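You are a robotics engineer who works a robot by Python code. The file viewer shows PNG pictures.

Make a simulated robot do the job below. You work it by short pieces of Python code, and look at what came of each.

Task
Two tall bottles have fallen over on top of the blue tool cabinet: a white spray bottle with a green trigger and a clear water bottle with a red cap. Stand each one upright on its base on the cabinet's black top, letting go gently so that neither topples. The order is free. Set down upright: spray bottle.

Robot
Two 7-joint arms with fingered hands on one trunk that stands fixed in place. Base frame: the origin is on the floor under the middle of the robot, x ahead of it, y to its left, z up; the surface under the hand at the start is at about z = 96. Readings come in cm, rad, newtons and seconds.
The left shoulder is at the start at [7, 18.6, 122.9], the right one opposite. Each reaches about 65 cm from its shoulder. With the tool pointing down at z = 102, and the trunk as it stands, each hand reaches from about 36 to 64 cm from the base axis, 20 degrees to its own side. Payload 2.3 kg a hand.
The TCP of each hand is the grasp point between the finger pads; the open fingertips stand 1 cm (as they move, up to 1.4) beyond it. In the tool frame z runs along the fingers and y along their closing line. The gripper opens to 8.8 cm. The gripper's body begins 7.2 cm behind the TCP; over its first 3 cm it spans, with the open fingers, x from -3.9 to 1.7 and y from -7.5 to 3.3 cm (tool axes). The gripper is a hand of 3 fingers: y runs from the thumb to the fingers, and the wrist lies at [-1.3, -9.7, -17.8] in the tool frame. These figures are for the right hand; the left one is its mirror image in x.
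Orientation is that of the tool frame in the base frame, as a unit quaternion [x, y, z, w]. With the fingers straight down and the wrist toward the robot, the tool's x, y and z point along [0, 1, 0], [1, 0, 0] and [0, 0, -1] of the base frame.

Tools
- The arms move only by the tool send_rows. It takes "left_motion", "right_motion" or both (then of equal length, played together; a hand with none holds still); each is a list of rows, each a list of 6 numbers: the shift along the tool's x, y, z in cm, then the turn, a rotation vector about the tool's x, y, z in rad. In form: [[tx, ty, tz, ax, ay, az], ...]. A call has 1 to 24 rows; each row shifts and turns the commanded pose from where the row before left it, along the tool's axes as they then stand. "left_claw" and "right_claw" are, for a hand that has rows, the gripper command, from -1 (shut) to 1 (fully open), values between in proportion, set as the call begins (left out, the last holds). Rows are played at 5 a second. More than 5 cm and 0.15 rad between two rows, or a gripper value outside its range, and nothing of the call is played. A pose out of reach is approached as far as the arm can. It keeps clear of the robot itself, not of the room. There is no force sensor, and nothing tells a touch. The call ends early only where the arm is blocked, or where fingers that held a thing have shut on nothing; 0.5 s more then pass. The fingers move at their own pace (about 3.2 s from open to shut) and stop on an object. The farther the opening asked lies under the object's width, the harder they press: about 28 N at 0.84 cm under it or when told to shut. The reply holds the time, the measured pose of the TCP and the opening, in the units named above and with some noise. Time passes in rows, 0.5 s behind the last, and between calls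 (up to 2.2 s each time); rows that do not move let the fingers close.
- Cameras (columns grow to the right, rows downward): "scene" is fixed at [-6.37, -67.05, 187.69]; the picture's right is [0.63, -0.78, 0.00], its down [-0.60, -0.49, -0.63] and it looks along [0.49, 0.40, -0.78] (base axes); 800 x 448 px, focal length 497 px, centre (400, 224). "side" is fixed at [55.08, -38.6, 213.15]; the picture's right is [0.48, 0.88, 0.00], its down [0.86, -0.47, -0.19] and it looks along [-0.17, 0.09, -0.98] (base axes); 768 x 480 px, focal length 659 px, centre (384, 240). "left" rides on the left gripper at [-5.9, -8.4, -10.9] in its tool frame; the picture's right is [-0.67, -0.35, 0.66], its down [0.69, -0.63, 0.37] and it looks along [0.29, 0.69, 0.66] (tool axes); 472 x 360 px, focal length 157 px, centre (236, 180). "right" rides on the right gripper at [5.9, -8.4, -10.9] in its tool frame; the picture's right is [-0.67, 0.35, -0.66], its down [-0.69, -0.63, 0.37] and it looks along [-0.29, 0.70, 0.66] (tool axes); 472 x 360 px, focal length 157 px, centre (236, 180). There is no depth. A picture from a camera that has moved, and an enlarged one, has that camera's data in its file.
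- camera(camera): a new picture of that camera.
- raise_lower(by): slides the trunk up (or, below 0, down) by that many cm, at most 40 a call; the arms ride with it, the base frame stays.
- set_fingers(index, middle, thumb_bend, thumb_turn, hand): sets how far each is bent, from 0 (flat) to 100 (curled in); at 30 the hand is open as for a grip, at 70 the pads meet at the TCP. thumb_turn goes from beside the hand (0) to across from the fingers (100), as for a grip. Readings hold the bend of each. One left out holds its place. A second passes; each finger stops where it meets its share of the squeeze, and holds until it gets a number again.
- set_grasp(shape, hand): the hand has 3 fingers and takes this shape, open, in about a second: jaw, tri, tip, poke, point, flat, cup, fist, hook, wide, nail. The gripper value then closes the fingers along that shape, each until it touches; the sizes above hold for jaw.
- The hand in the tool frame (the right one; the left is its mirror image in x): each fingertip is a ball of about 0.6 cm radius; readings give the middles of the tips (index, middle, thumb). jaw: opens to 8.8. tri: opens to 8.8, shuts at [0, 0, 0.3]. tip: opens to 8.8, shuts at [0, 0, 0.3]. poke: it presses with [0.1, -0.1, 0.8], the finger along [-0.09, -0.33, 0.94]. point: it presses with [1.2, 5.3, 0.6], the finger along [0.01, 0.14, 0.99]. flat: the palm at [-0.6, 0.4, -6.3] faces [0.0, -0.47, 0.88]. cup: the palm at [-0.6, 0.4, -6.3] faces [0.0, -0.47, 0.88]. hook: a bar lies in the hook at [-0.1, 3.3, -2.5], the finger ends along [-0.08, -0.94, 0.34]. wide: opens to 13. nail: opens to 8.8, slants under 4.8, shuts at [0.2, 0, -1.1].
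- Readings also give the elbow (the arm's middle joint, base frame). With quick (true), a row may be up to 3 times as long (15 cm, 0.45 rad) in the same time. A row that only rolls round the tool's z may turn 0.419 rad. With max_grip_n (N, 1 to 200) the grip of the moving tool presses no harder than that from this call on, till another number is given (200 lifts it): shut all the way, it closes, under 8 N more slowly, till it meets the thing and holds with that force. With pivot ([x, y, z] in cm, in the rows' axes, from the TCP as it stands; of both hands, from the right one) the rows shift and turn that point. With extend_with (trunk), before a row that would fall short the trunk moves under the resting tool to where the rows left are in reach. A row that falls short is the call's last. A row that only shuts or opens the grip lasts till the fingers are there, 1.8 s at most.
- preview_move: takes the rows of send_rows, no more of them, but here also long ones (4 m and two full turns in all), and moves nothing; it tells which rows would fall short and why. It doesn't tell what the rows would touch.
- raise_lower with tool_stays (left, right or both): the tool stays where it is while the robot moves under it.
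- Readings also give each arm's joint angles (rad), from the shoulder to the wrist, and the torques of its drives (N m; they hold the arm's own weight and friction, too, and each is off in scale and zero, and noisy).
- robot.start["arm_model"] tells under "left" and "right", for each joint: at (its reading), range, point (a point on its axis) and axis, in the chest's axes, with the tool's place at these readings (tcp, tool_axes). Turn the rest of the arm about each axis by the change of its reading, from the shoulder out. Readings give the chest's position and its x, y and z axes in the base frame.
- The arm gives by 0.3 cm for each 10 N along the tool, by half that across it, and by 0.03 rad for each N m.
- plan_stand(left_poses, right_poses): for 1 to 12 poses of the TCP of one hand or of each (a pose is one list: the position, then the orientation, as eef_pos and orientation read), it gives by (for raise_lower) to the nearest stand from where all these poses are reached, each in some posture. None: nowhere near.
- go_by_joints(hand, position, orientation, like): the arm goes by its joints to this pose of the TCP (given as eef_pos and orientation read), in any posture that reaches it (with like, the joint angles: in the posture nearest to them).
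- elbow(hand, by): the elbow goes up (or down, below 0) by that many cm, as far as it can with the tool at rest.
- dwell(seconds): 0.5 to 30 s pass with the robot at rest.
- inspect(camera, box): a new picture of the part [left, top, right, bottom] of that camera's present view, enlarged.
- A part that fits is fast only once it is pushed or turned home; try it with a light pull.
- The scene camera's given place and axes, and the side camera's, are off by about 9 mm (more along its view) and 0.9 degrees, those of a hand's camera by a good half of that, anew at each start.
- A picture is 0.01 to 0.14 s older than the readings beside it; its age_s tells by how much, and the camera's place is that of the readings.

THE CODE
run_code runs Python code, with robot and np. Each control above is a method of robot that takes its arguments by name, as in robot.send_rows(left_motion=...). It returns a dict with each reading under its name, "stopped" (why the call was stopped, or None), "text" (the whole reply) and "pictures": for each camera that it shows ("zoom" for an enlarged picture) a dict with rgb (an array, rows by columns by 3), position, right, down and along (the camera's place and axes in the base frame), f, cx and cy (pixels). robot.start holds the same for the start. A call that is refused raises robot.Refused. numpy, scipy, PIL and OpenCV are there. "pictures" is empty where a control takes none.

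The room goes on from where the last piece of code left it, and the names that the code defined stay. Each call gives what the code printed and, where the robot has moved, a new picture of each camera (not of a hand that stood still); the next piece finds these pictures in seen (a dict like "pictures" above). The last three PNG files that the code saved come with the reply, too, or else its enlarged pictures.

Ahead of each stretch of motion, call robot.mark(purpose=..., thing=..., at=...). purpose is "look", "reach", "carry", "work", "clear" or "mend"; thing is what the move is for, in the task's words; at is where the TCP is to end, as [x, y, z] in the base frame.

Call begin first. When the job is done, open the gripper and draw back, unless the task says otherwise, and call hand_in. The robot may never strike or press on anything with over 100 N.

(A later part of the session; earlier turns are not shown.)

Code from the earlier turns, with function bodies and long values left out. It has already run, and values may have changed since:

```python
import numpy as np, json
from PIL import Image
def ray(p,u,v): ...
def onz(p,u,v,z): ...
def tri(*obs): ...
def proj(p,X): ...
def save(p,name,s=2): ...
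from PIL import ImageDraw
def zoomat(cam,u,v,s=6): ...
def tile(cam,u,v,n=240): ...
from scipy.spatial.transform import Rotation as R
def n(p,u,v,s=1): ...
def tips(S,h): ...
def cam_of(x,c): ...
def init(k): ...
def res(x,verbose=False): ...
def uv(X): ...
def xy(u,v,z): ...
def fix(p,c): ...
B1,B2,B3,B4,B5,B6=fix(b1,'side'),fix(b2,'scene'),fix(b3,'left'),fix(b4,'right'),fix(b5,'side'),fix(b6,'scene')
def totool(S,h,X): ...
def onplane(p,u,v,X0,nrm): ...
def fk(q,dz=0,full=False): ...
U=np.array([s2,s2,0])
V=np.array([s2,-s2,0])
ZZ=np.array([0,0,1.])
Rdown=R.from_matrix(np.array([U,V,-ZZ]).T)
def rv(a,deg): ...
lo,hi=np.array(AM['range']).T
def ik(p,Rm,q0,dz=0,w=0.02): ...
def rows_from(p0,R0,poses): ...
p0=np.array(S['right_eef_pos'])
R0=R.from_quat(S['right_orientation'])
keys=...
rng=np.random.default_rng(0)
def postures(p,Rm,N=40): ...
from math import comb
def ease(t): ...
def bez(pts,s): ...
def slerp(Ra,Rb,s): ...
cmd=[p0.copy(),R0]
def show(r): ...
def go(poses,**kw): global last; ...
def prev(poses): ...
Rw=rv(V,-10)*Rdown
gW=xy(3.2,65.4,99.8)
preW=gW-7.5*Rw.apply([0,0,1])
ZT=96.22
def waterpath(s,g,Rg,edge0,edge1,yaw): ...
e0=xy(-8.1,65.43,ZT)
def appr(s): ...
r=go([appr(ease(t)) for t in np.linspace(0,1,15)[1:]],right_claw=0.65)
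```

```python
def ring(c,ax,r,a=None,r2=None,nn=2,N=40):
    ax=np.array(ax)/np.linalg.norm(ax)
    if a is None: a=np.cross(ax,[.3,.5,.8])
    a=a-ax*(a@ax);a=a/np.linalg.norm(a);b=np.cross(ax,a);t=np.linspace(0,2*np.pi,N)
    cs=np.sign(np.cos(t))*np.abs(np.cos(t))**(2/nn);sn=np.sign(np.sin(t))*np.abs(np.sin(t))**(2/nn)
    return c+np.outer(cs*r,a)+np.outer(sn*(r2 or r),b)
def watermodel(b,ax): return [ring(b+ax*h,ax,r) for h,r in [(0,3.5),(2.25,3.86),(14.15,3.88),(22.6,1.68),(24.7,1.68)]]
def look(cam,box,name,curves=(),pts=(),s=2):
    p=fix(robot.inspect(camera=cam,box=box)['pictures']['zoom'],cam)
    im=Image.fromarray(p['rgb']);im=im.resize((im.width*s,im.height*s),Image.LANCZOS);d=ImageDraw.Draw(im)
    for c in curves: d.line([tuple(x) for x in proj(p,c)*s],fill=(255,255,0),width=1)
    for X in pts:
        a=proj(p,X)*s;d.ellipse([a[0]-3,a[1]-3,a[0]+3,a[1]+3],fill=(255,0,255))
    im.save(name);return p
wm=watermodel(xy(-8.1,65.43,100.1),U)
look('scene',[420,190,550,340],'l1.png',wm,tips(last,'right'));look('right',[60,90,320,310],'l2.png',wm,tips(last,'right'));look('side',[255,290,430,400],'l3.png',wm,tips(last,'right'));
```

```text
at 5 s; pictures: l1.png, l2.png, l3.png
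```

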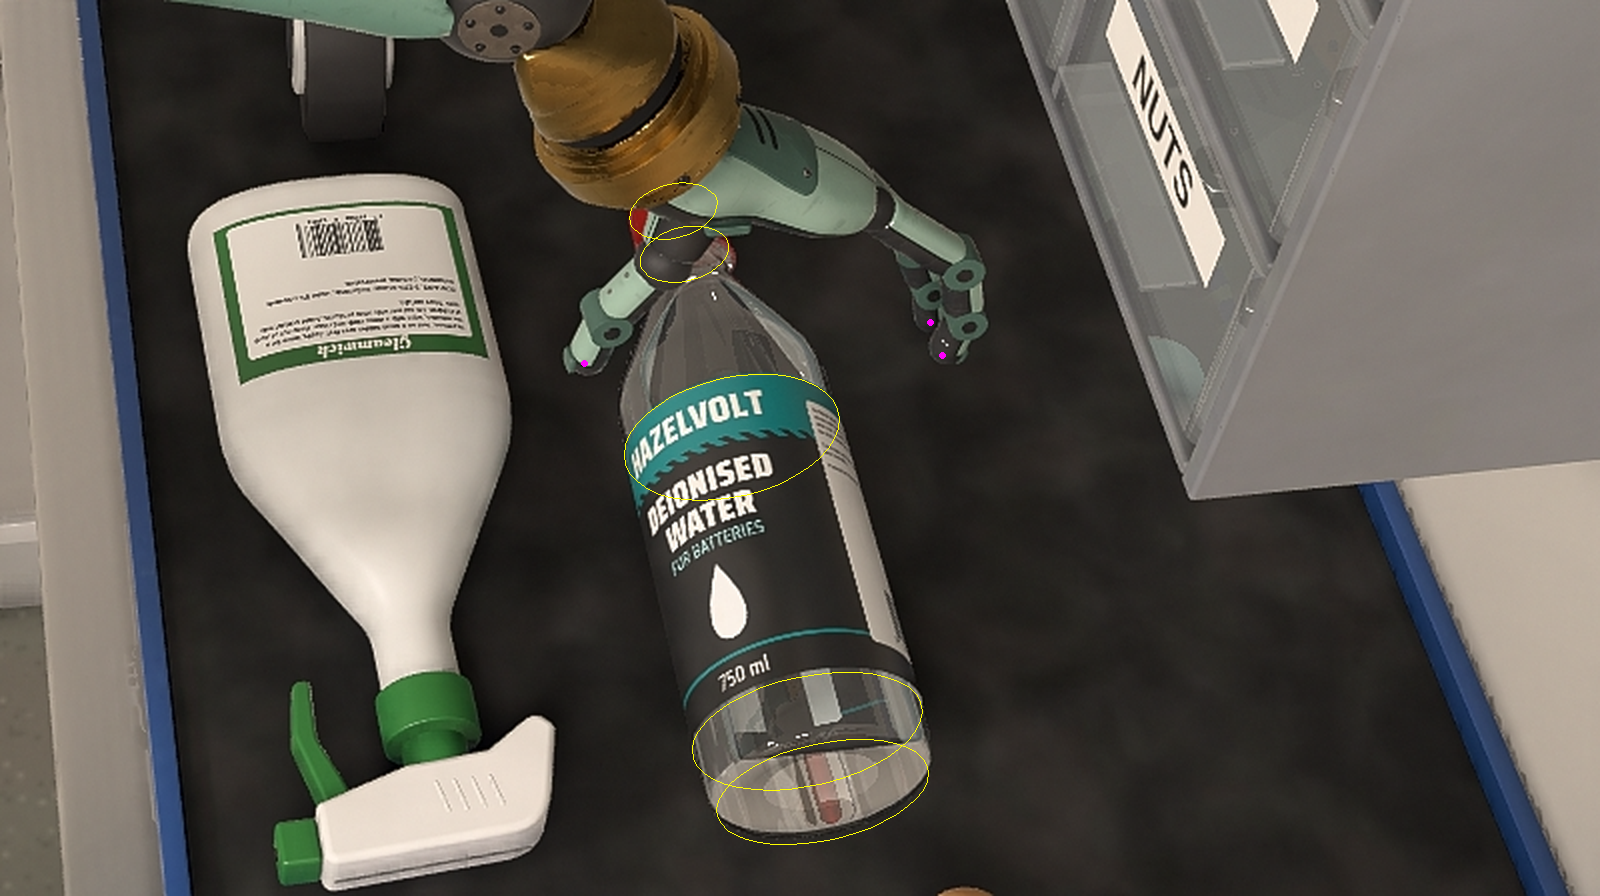

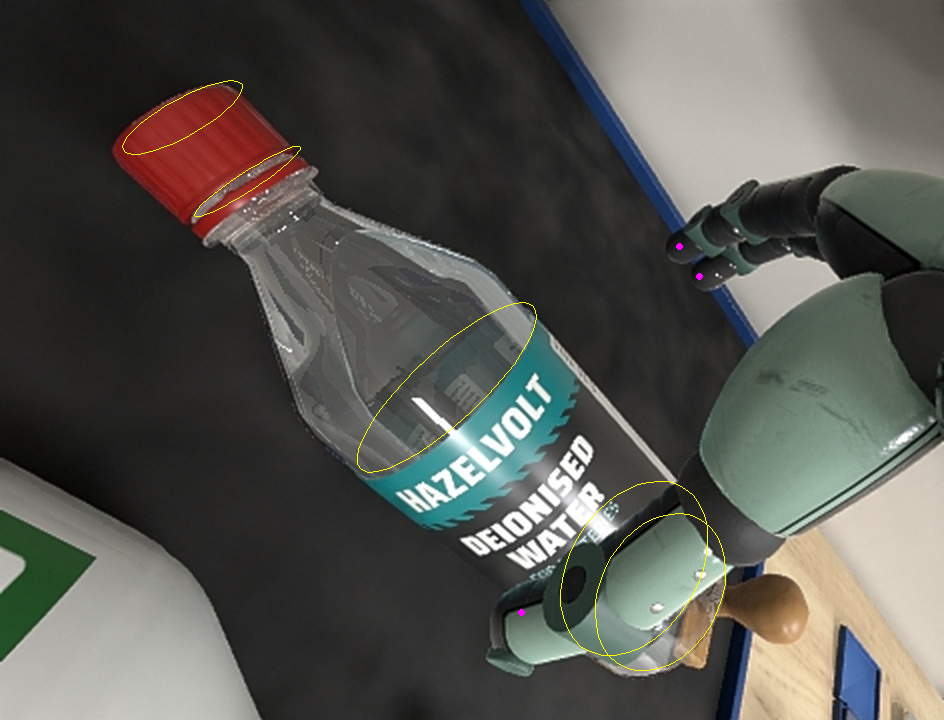

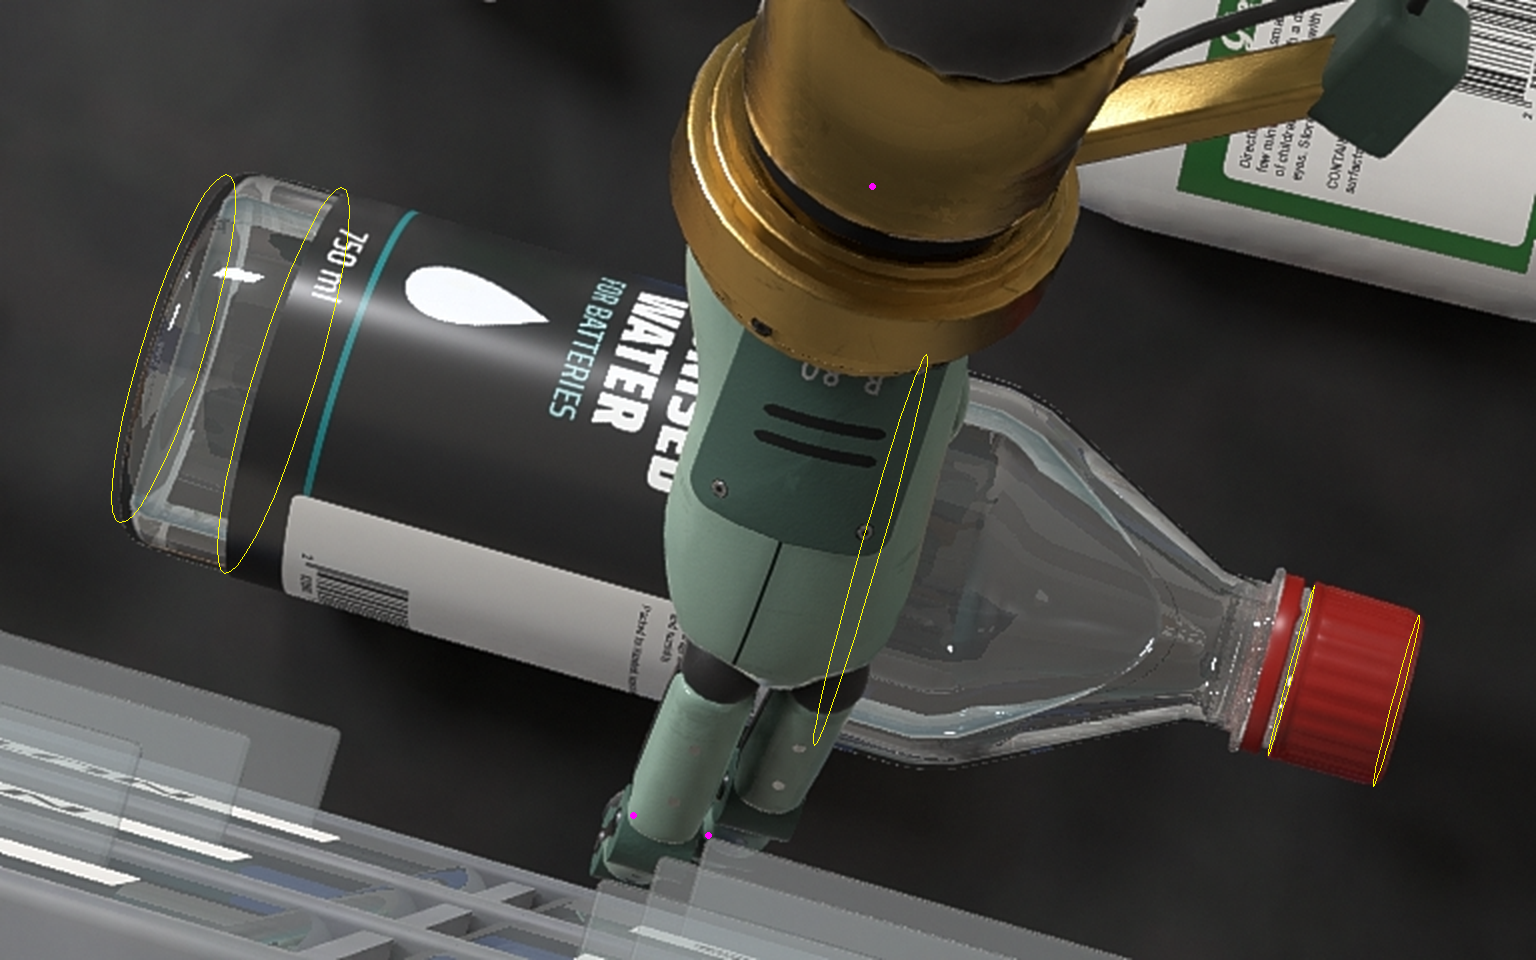

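```python
gW=xy(3.2,65.5,99.75)
a=cmd[0].copy()
r=go([(a+(gW-a)*ease(t),Rw) for t in np.linspace(0,1,7)[1:]])
tau_free=r['right_joint torques']
if not r['stopped'] and np.linalg.norm(np.array(r['right_eef_pos'])-gW)<0.5:
    r=go([(gW,Rw)]*2,right_claw=-1)
look('scene',[420,190,550,340],'l1.png',wm,tips(last,'right'));look('right',[60,20,360,310],'l2.png',wm,tips(last,'right'));look('side',[255,290,430,400],'l3.png',wm,tips(last,'right'));
```

```text
stopped None t 6.2 uvz [ 3.08 65.49 99.6 ] cmd [ 3.2  65.5  99.75] rot err deg [ 0.11  0.12 -0.17]
gap 10.85 bend [24.0, 23.0, 0.0, 100.0] tips [[0.45, 5.91, -0.47], [-0.93, 5.94, -0.21], [-0.02, -6.03, -0.44]]
q [1.616, -0.063, -1.227, 1.131, -1.737, 0.618, 2.82] tau [7.29, -0.58, -2.45, -0.45, 0.12, -0.4, 0.03] elbow [  7.57  35.01 123.41] chest [0.64, -0.33, 122.93]
stopped None t 9.3 uvz [ 3.19 65.37 99.86] cmd [ 3.2  65.5  99.75] rot err deg [ 0.07  0.22 -0.06]
gap 6.82 bend [49.0, 49.0, 35.0, 99.0] tips [[0.48, 2.89, 0.35], [-1.09, 2.85, 0.45], [0.1, -4.82, 0.23]]
q [1.62, -0.061, -1.229, 1.131, -1.737, 0.62, 2.819] tau [4.79, 0.01, -1.41, -0.45, -0.11, 0.31, 0.07] elbow [  7.63  35.18 123.4 ] chest [0.58, -0.25, 122.93]
at 9 s; pictures: scene, right, side, l1.png, l2.png, l3.png
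```

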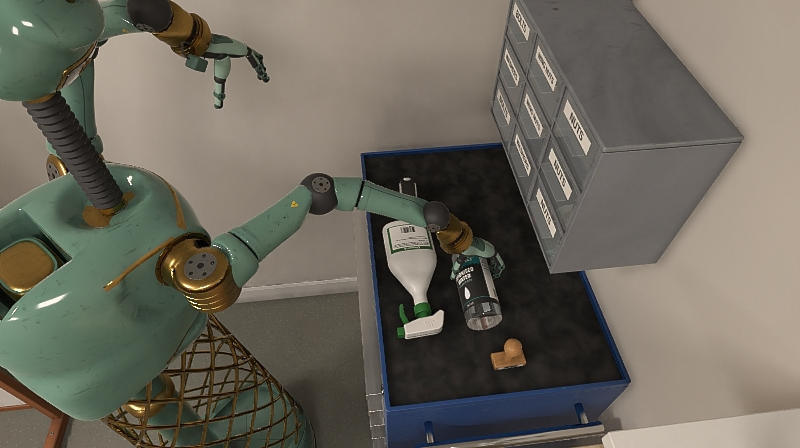

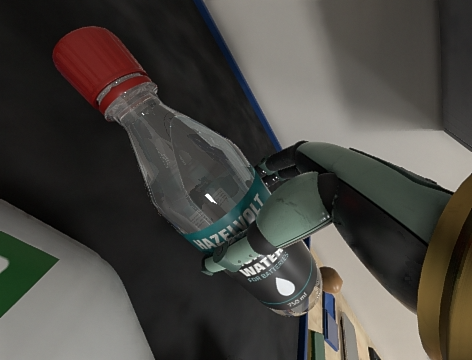

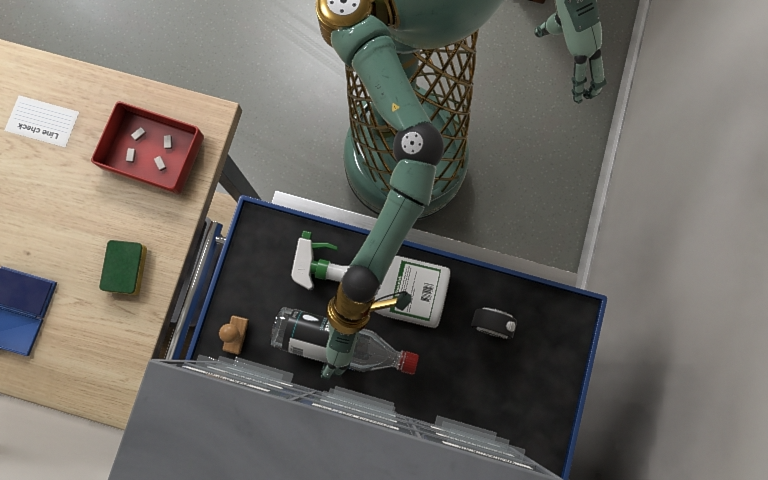

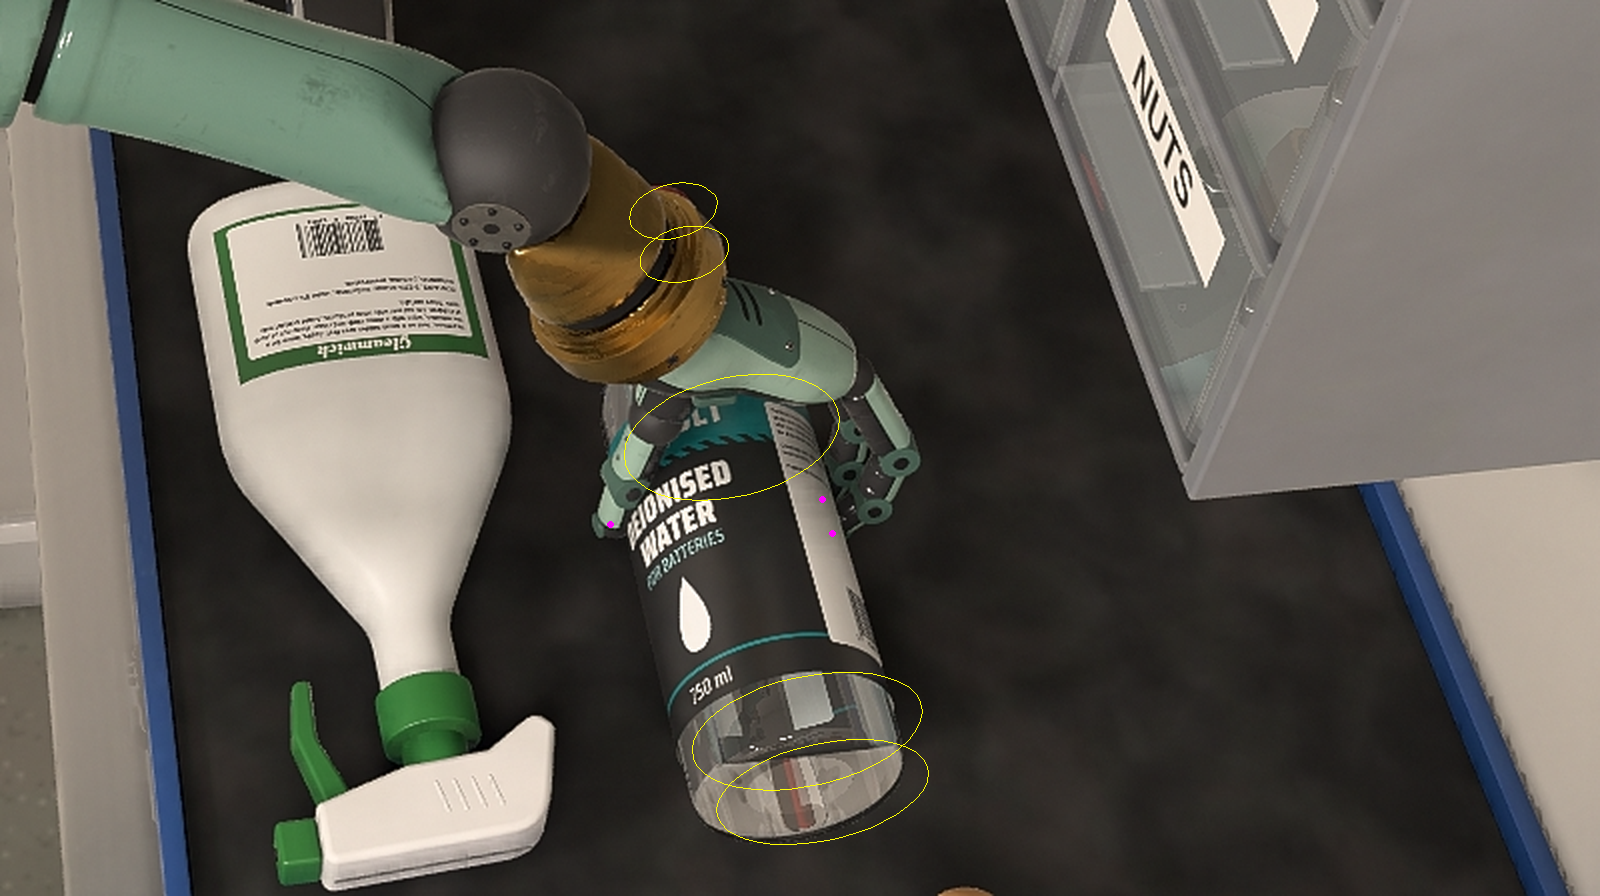

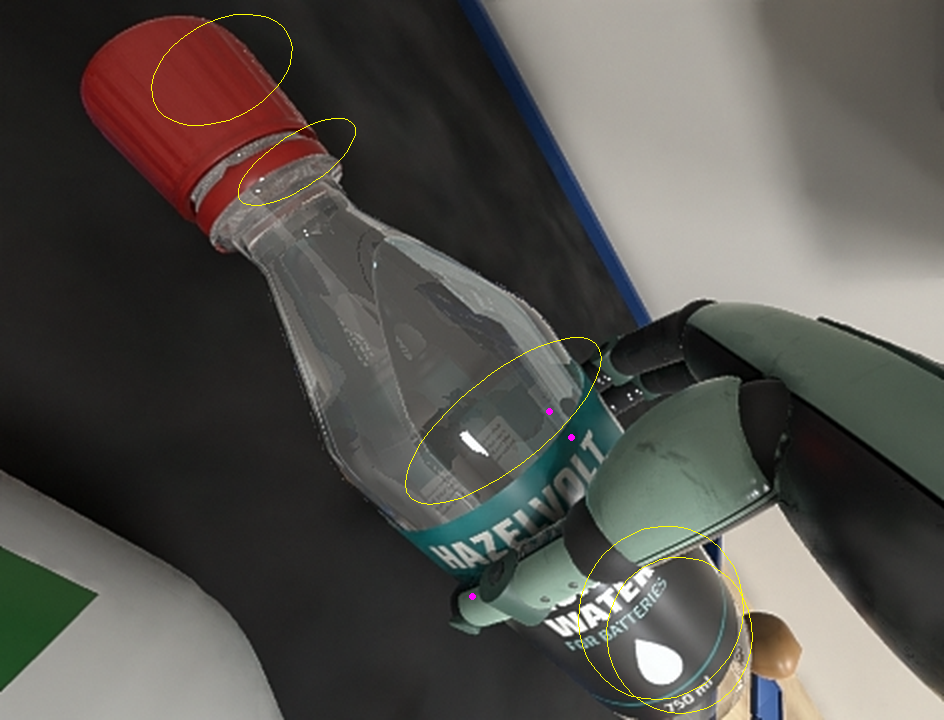

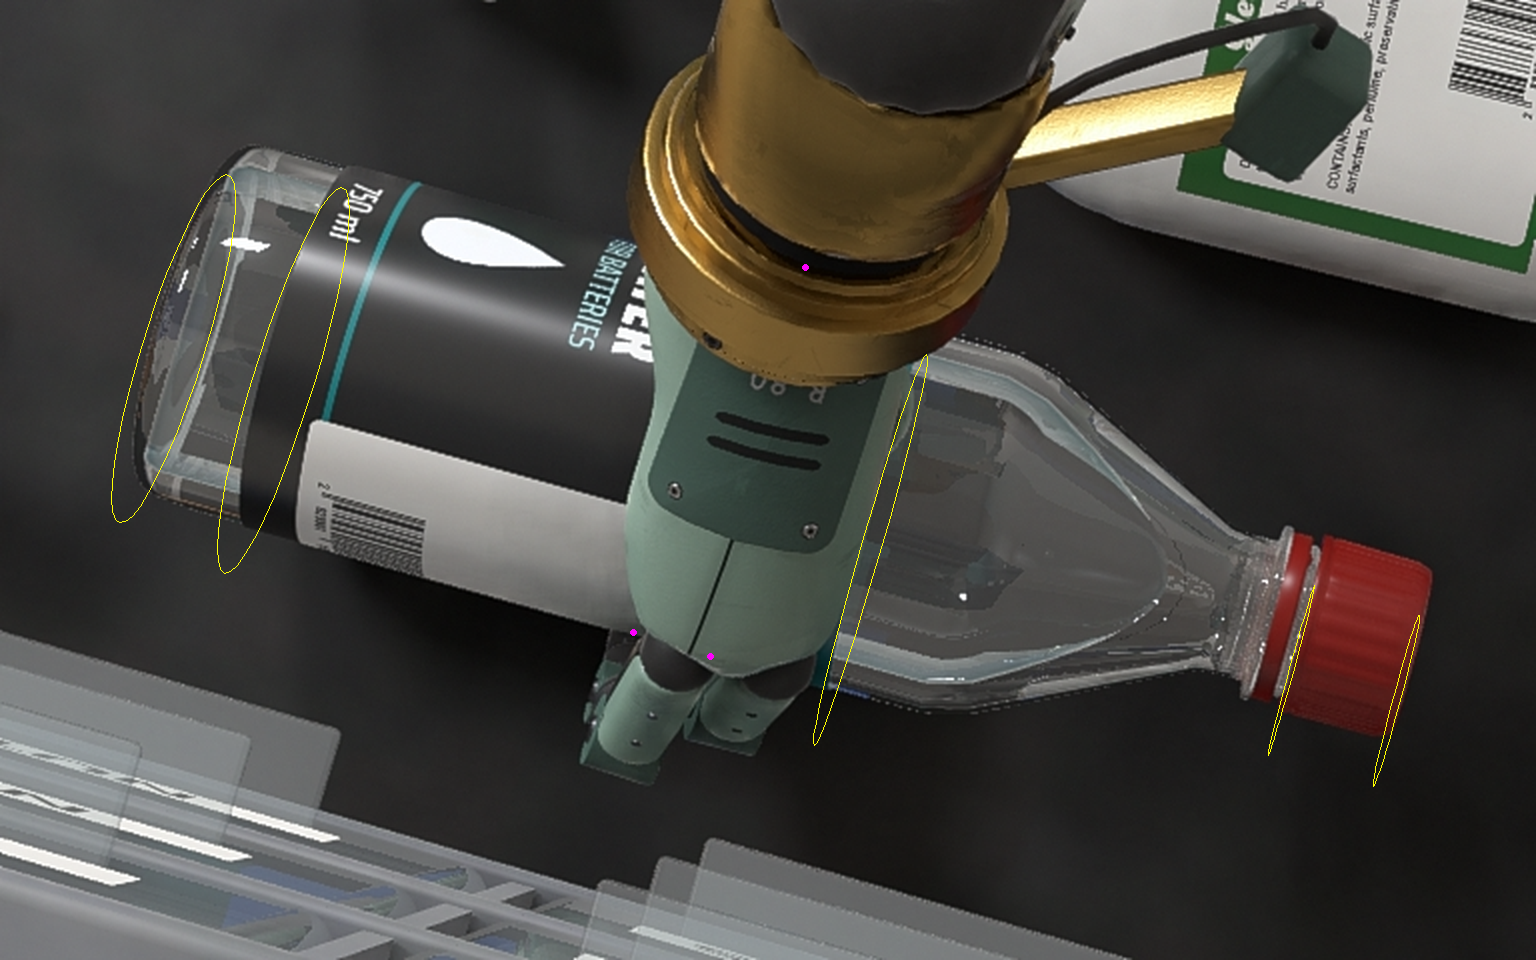

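```python
pl=(uv(onz(B5,345/2,166/2,100.1))+uv(onz(B5,243/2,526/2,100.1)))/2; pc=(uv(onz(B5,1432/2,563/2,100.1))+uv(onz(B5,1390/2,738/2,100.1)))/2
print(pl,pc)
e0=xy(-7.9,64.6,ZT);yaw=-40
e1=xy(-4,65.2,ZT)+rv(ZZ,yaw).apply(U*3.87)
def wpath(s):
    Q=rv(ZZ,yaw*s**1.5)*rv(V,90*s)
    e=e0+(e1-e0)*s**1.3+ZZ*1.4*min(1,s*6)
    return e+Q.apply(gW-e0),Q*Rw
poses=[wpath(ease(t)) for t in np.linspace(0,1,23)[1:]]
capT=Rw.inv().apply(xy(16.6,64.45,100.1)-gW)
for p,Rm in poses[::3]: print(uv(p),'cap',uv(p+Rm.apply(capT)),'flange',uv(p+Rm.apply([-1.15,-6,-12.3])))
prev(poses)
txt=robot.preview_move(right_motion=rows_from(cmd[0],cmd[1],poses))['text']
if txt.startswith('every row') and max(uv(p+Rm.apply(capT))[1] for p,Rm in poses if (p+Rm.apply(capT))[2]>117)<67:
    robot.mark(purpose='carry',thing='water bottle',at=[float(x) for x in poses[-1][0]-ZZ*1.1])
    r=go(poses)
```

```text
[ -5.88  64.73 100.1 ] [ 16.62  64.43 100.1 ]
[ 3.17 65.51 99.91] cap [ 16.57  64.46 100.38] flange [  4.06  59.51 112.23]
[  2.88  65.82 101.96] cap [ 16.13  65.01 104.14] flange [  2.31  59.81 114.3 ]
[  2.1   66.72 104.98] cap [ 14.48  66.68 110.22] flange [ -0.99  60.44 116.8 ]
[  0.53  67.78 107.34] cap [ 10.75  68.77 116.02] flange [ -5.1   60.53 117.55]
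[ -1.54  68.21 108.86] cap [  5.37  69.64 120.3 ] flange [ -8.66  59.19 116.38]
[ -3.28  67.64 109.27] cap [  0.25  68.43 122.22] flange [-10.34  56.73 113.71]
[ -4.13  66.62 108.97] cap [ -2.93  66.21 122.35] flange [-10.26  54.49 110.95]
[ -4.32  66.11 108.72] cap [ -3.91  65.08 122.12] flange [ -9.89  53.6  109.72]
max step 1.16 0.119
every row is in reach
right fingertips at the last pose, as now bent (base frame): [[44.2, -52.6, 109.1], [44.0, -52.6, 107.6], [43.3, -45.0, 108.6]]
at 9 s; pictures: scene, side
```

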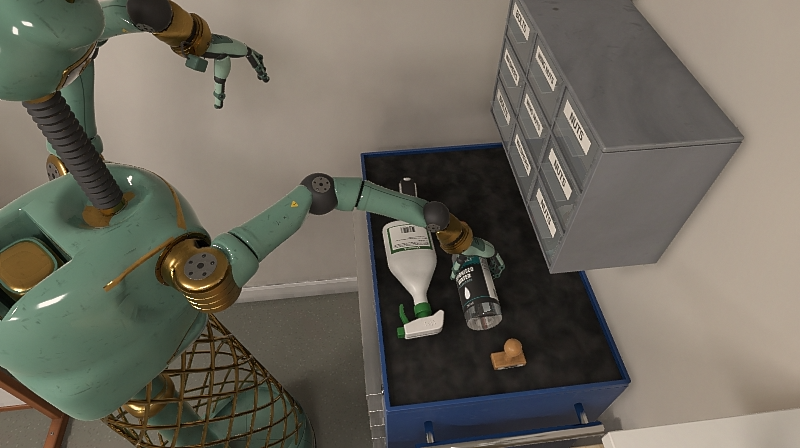

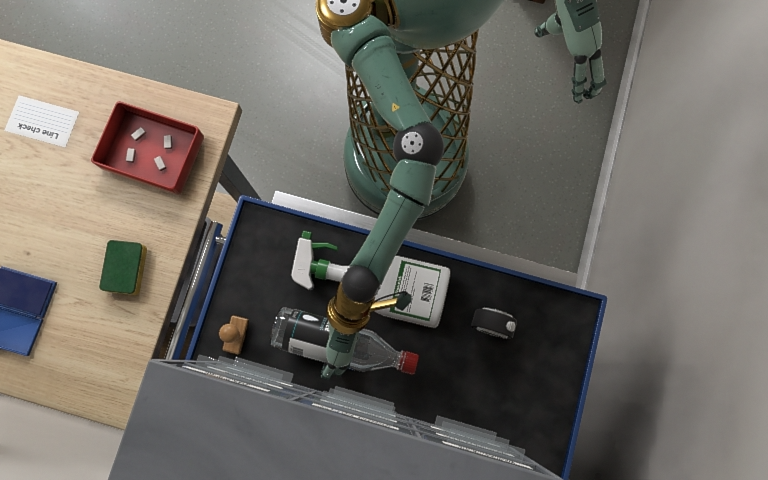

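```python
bW0=xy(-7.9,64.7,100.1)
def wpath(s):
    th=90*s
    Q=rv(ZZ,-0.7*s)*rv(V,th)*rv(U,yaw*s**1.5)*rv(ZZ,-0.7*s)
    b=xy(-7.9+3.9*s**2,64.7+0.4*s,ZT+3.88*np.cos(np.radians(th))+1.4*min(1,s*6))
    return b+Q.apply(gW-bW0),Q*Rw
poses=[wpath(ease(t)) for t in np.linspace(0,1,23)[1:]]
baseT=Rw.inv().apply(bW0-gW)
for p,Rm in poses[::3]: print(uv(p),'cap',uv(p+Rm.apply(capT)),'base',uv(p+Rm.apply(baseT)),'flange',uv(p+Rm.apply([-1.15,-6,-12.3])))
prev(poses)
txt=robot.preview_move(right_motion=rows_from(cmd[0],cmd[1],poses))['text']
if txt.startswith('every row') and max(uv(p+Rm.apply(capT))[1] for p,Rm in poses)<66.5:
    robot.mark(purpose='carry',thing='water bottle',at=[float(x) for x in poses[-1][0]-ZZ*1.1])
    r=go(poses)
```

```text
[ 3.2  65.5  99.91] cap [ 16.6   64.46 100.38] base [ -7.9   64.7  100.15] flange [  4.09  59.5  112.23]
[  3.17  65.56 101.98] cap [ 16.4   64.54 104.14] base [ -7.87  64.73 100.8 ] flange [  2.51  59.34 114.2 ]
[  2.75  65.68 105.04] cap [ 15.12  64.68 110.21] base [ -7.68  64.8  101.23] flange [ -0.61  58.69 116.38]
[  1.57  65.83 107.47] cap [ 11.92  64.86 116.  ] base [ -7.17  64.87 100.64] flange [ -4.42  57.5  116.6 ]
[ -0.3   65.95 109.03] cap [  6.98  65.   120.29] base [-6.33 64.95 99.73] flange [ -7.61  56.02 115.06]
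[ -2.31  66.02 109.4 ] cap [  1.64  65.09 122.22] base [-5.29 65.03 98.72] flange [ -9.33  54.67 112.61]
[ -3.79  66.04 109.01] cap [ -2.46  65.13 122.35] base [-4.39 65.08 97.93] flange [ -9.78  53.78 110.57]
[ -4.34  66.04 108.71] cap [ -4.03  65.14 122.12] base [-4.   65.1  97.62] flange [ -9.78  53.47 109.79]
max step 1.12 0.119
every row is in reach
right fingertips at the last pose, as now bent (base frame): [[44.1, -52.6, 109.0], [43.9, -52.6, 107.6], [43.3, -44.9, 108.7]]
stopped None t 14.1 uvz [ -4.5   65.85 108.67] cmd [ -4.34  66.04 108.71] rot err deg [-0.02 -0.08  0.12]
gap 6.76 bend [49.0, 49.0, 35.0, 98.0] tips [[0.48, 2.89, 0.35], [-0.92, 2.87, 0.37], [0.1, -4.82, 0.23]]
q [2.025, 0.529, -0.653, 1.806, -0.209, 1.323, 1.885] tau [6.73, -2.66, -1.04, -3.07, 0.74, 1.62, 0.29] elbow [ -4.45  39.67 129.5 ] chest [0.67, -0.43, 122.93]
at 14 s; pictures: scene, right, side
```

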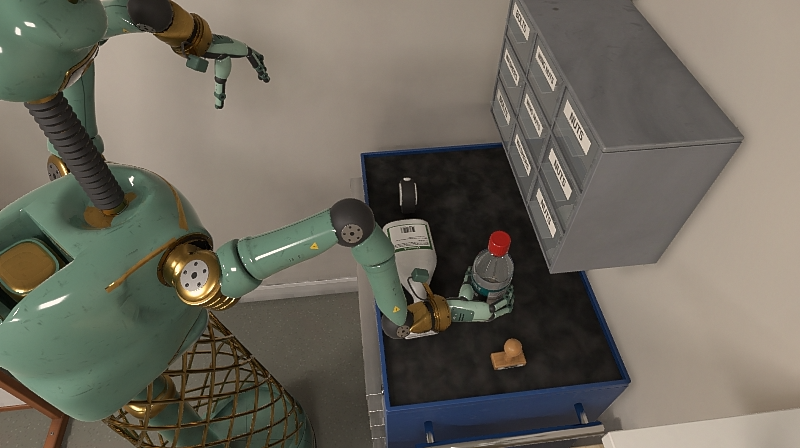

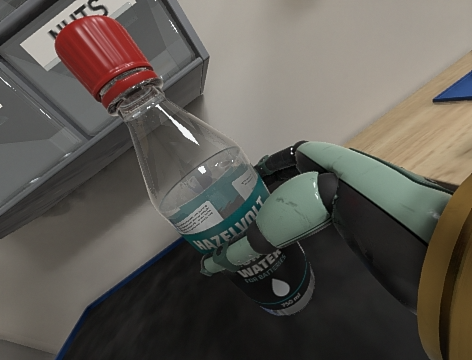

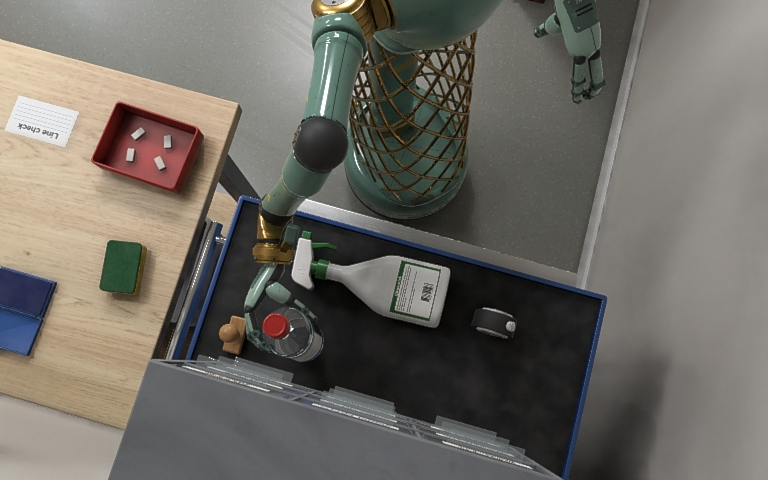

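```python
pm=np.array(last['right_eef_pos']);Rm=R.from_quat(last['right_orientation'])
def watermodel(b,ax): return [ring(b+ax*h,ax,r) for h,r in [(0,3.4),(2.05,3.84),(13.95,3.86),(22.4,1.68),(24.5,1.62)]]
b=pm+Rm.apply(baseT);wm=watermodel(b,ZZ);print(uv(b))
L1=look('scene',[430,220,560,330],'l1.png',wm);L2=look('right',[30,0,350,330],'l2.png',wm,s=3);L3=look('side',[230,285,358,370],'l3.png',wm)
```

```text
[-4.17 64.91 97.58]
at 14 s; pictures: l1.png, l2.png, l3.png
```

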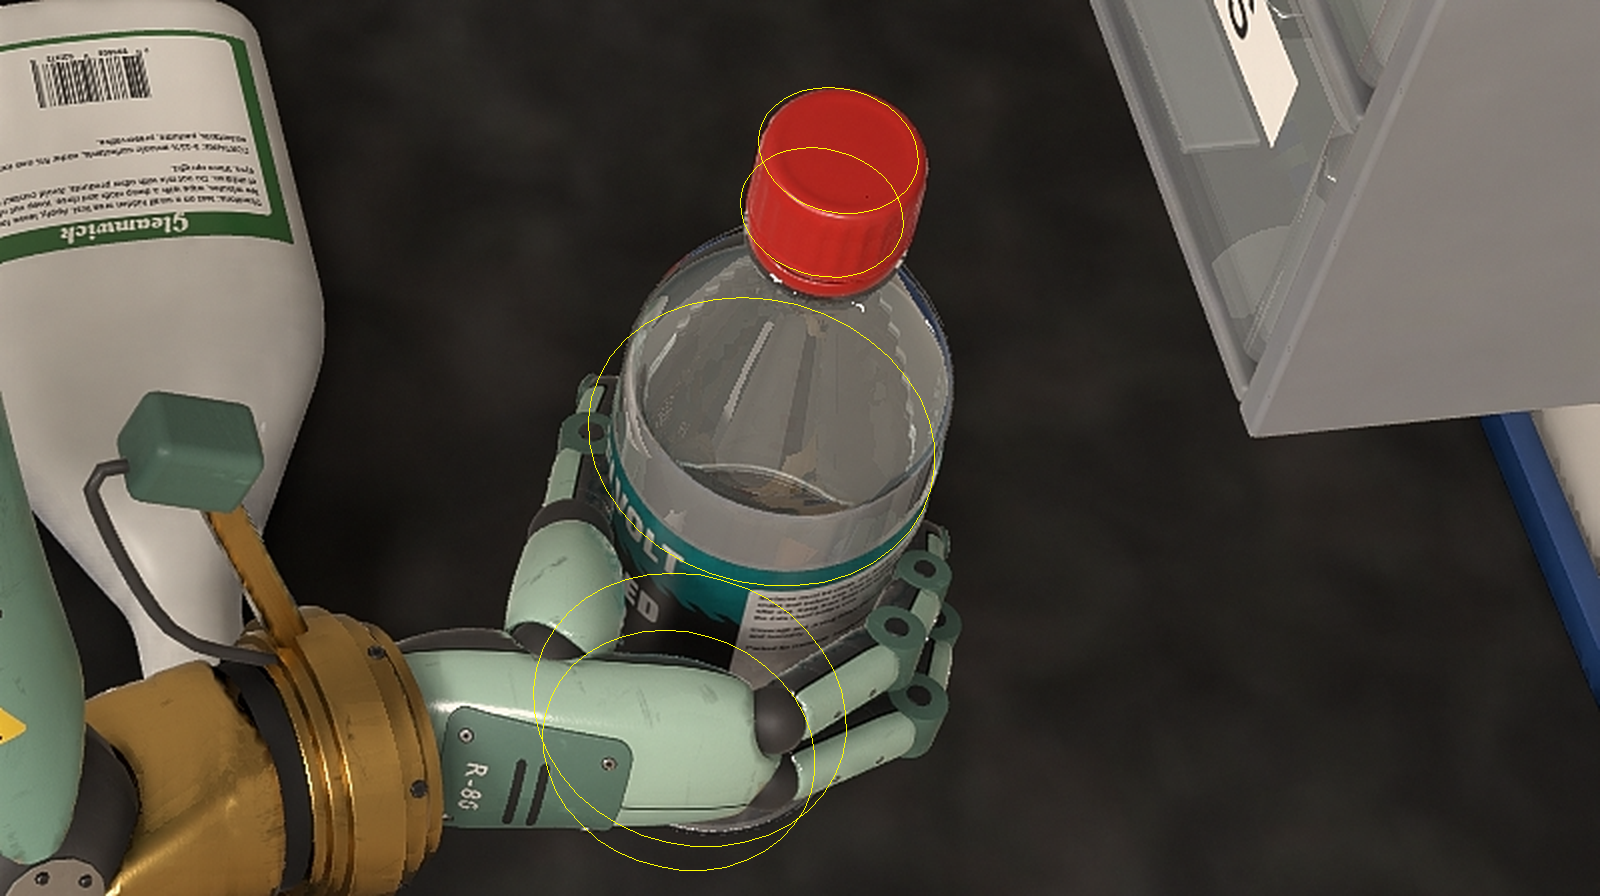

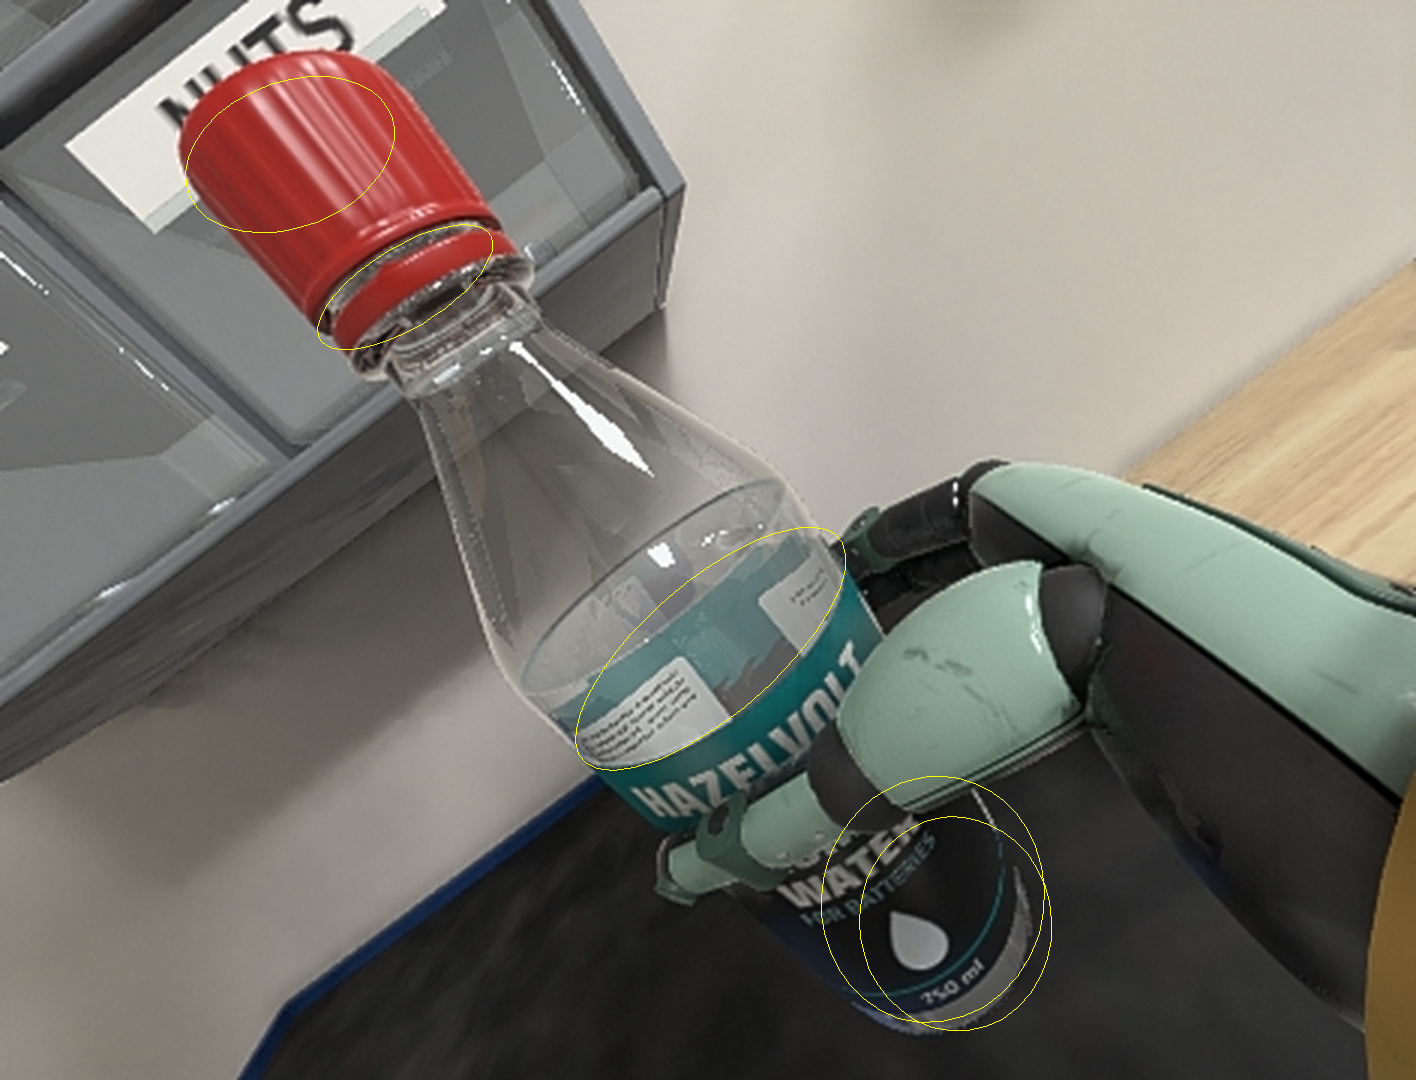

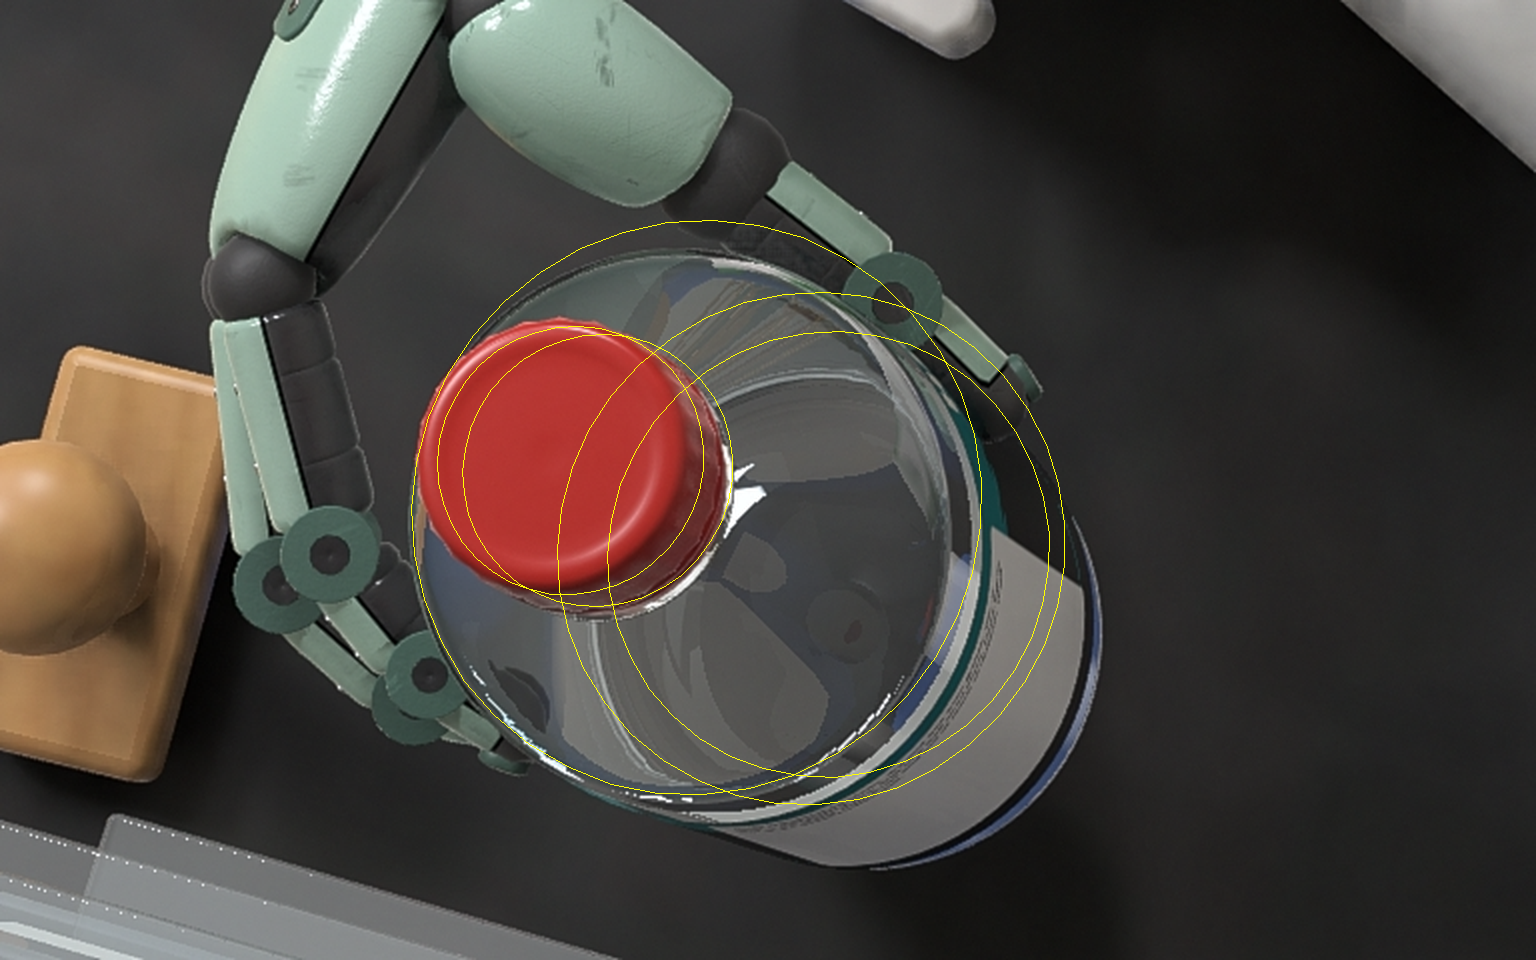

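```python
cap,e=tri((L1,846/2,152/2),(L3,556/2,453/2),(L2,287/3,131/3));print(uv(cap),e)
low=onz(L3,838/2,611/2,cap[2]-22.45);print(uv(low))
ax=(cap-low)/np.linalg.norm(cap-low);print(np.degrees(uv(ax))[:2])
b=cap-24.5*ax;print('base',uv(b))
wm=watermodel(b,ax)
look('scene',[430,220,560,330],'l1.png',wm);look('right',[30,0,350,330],'l2.png',wm,s=3);
```

```text
[ -4.37  64.9  122.39] [0.11, 0.06, 0.07]
[-3.46 65.71 99.94]
[-2.32 -2.08]
base [-3.38 65.79 97.93]
at 14 s; pictures: l1.png, l2.png
```

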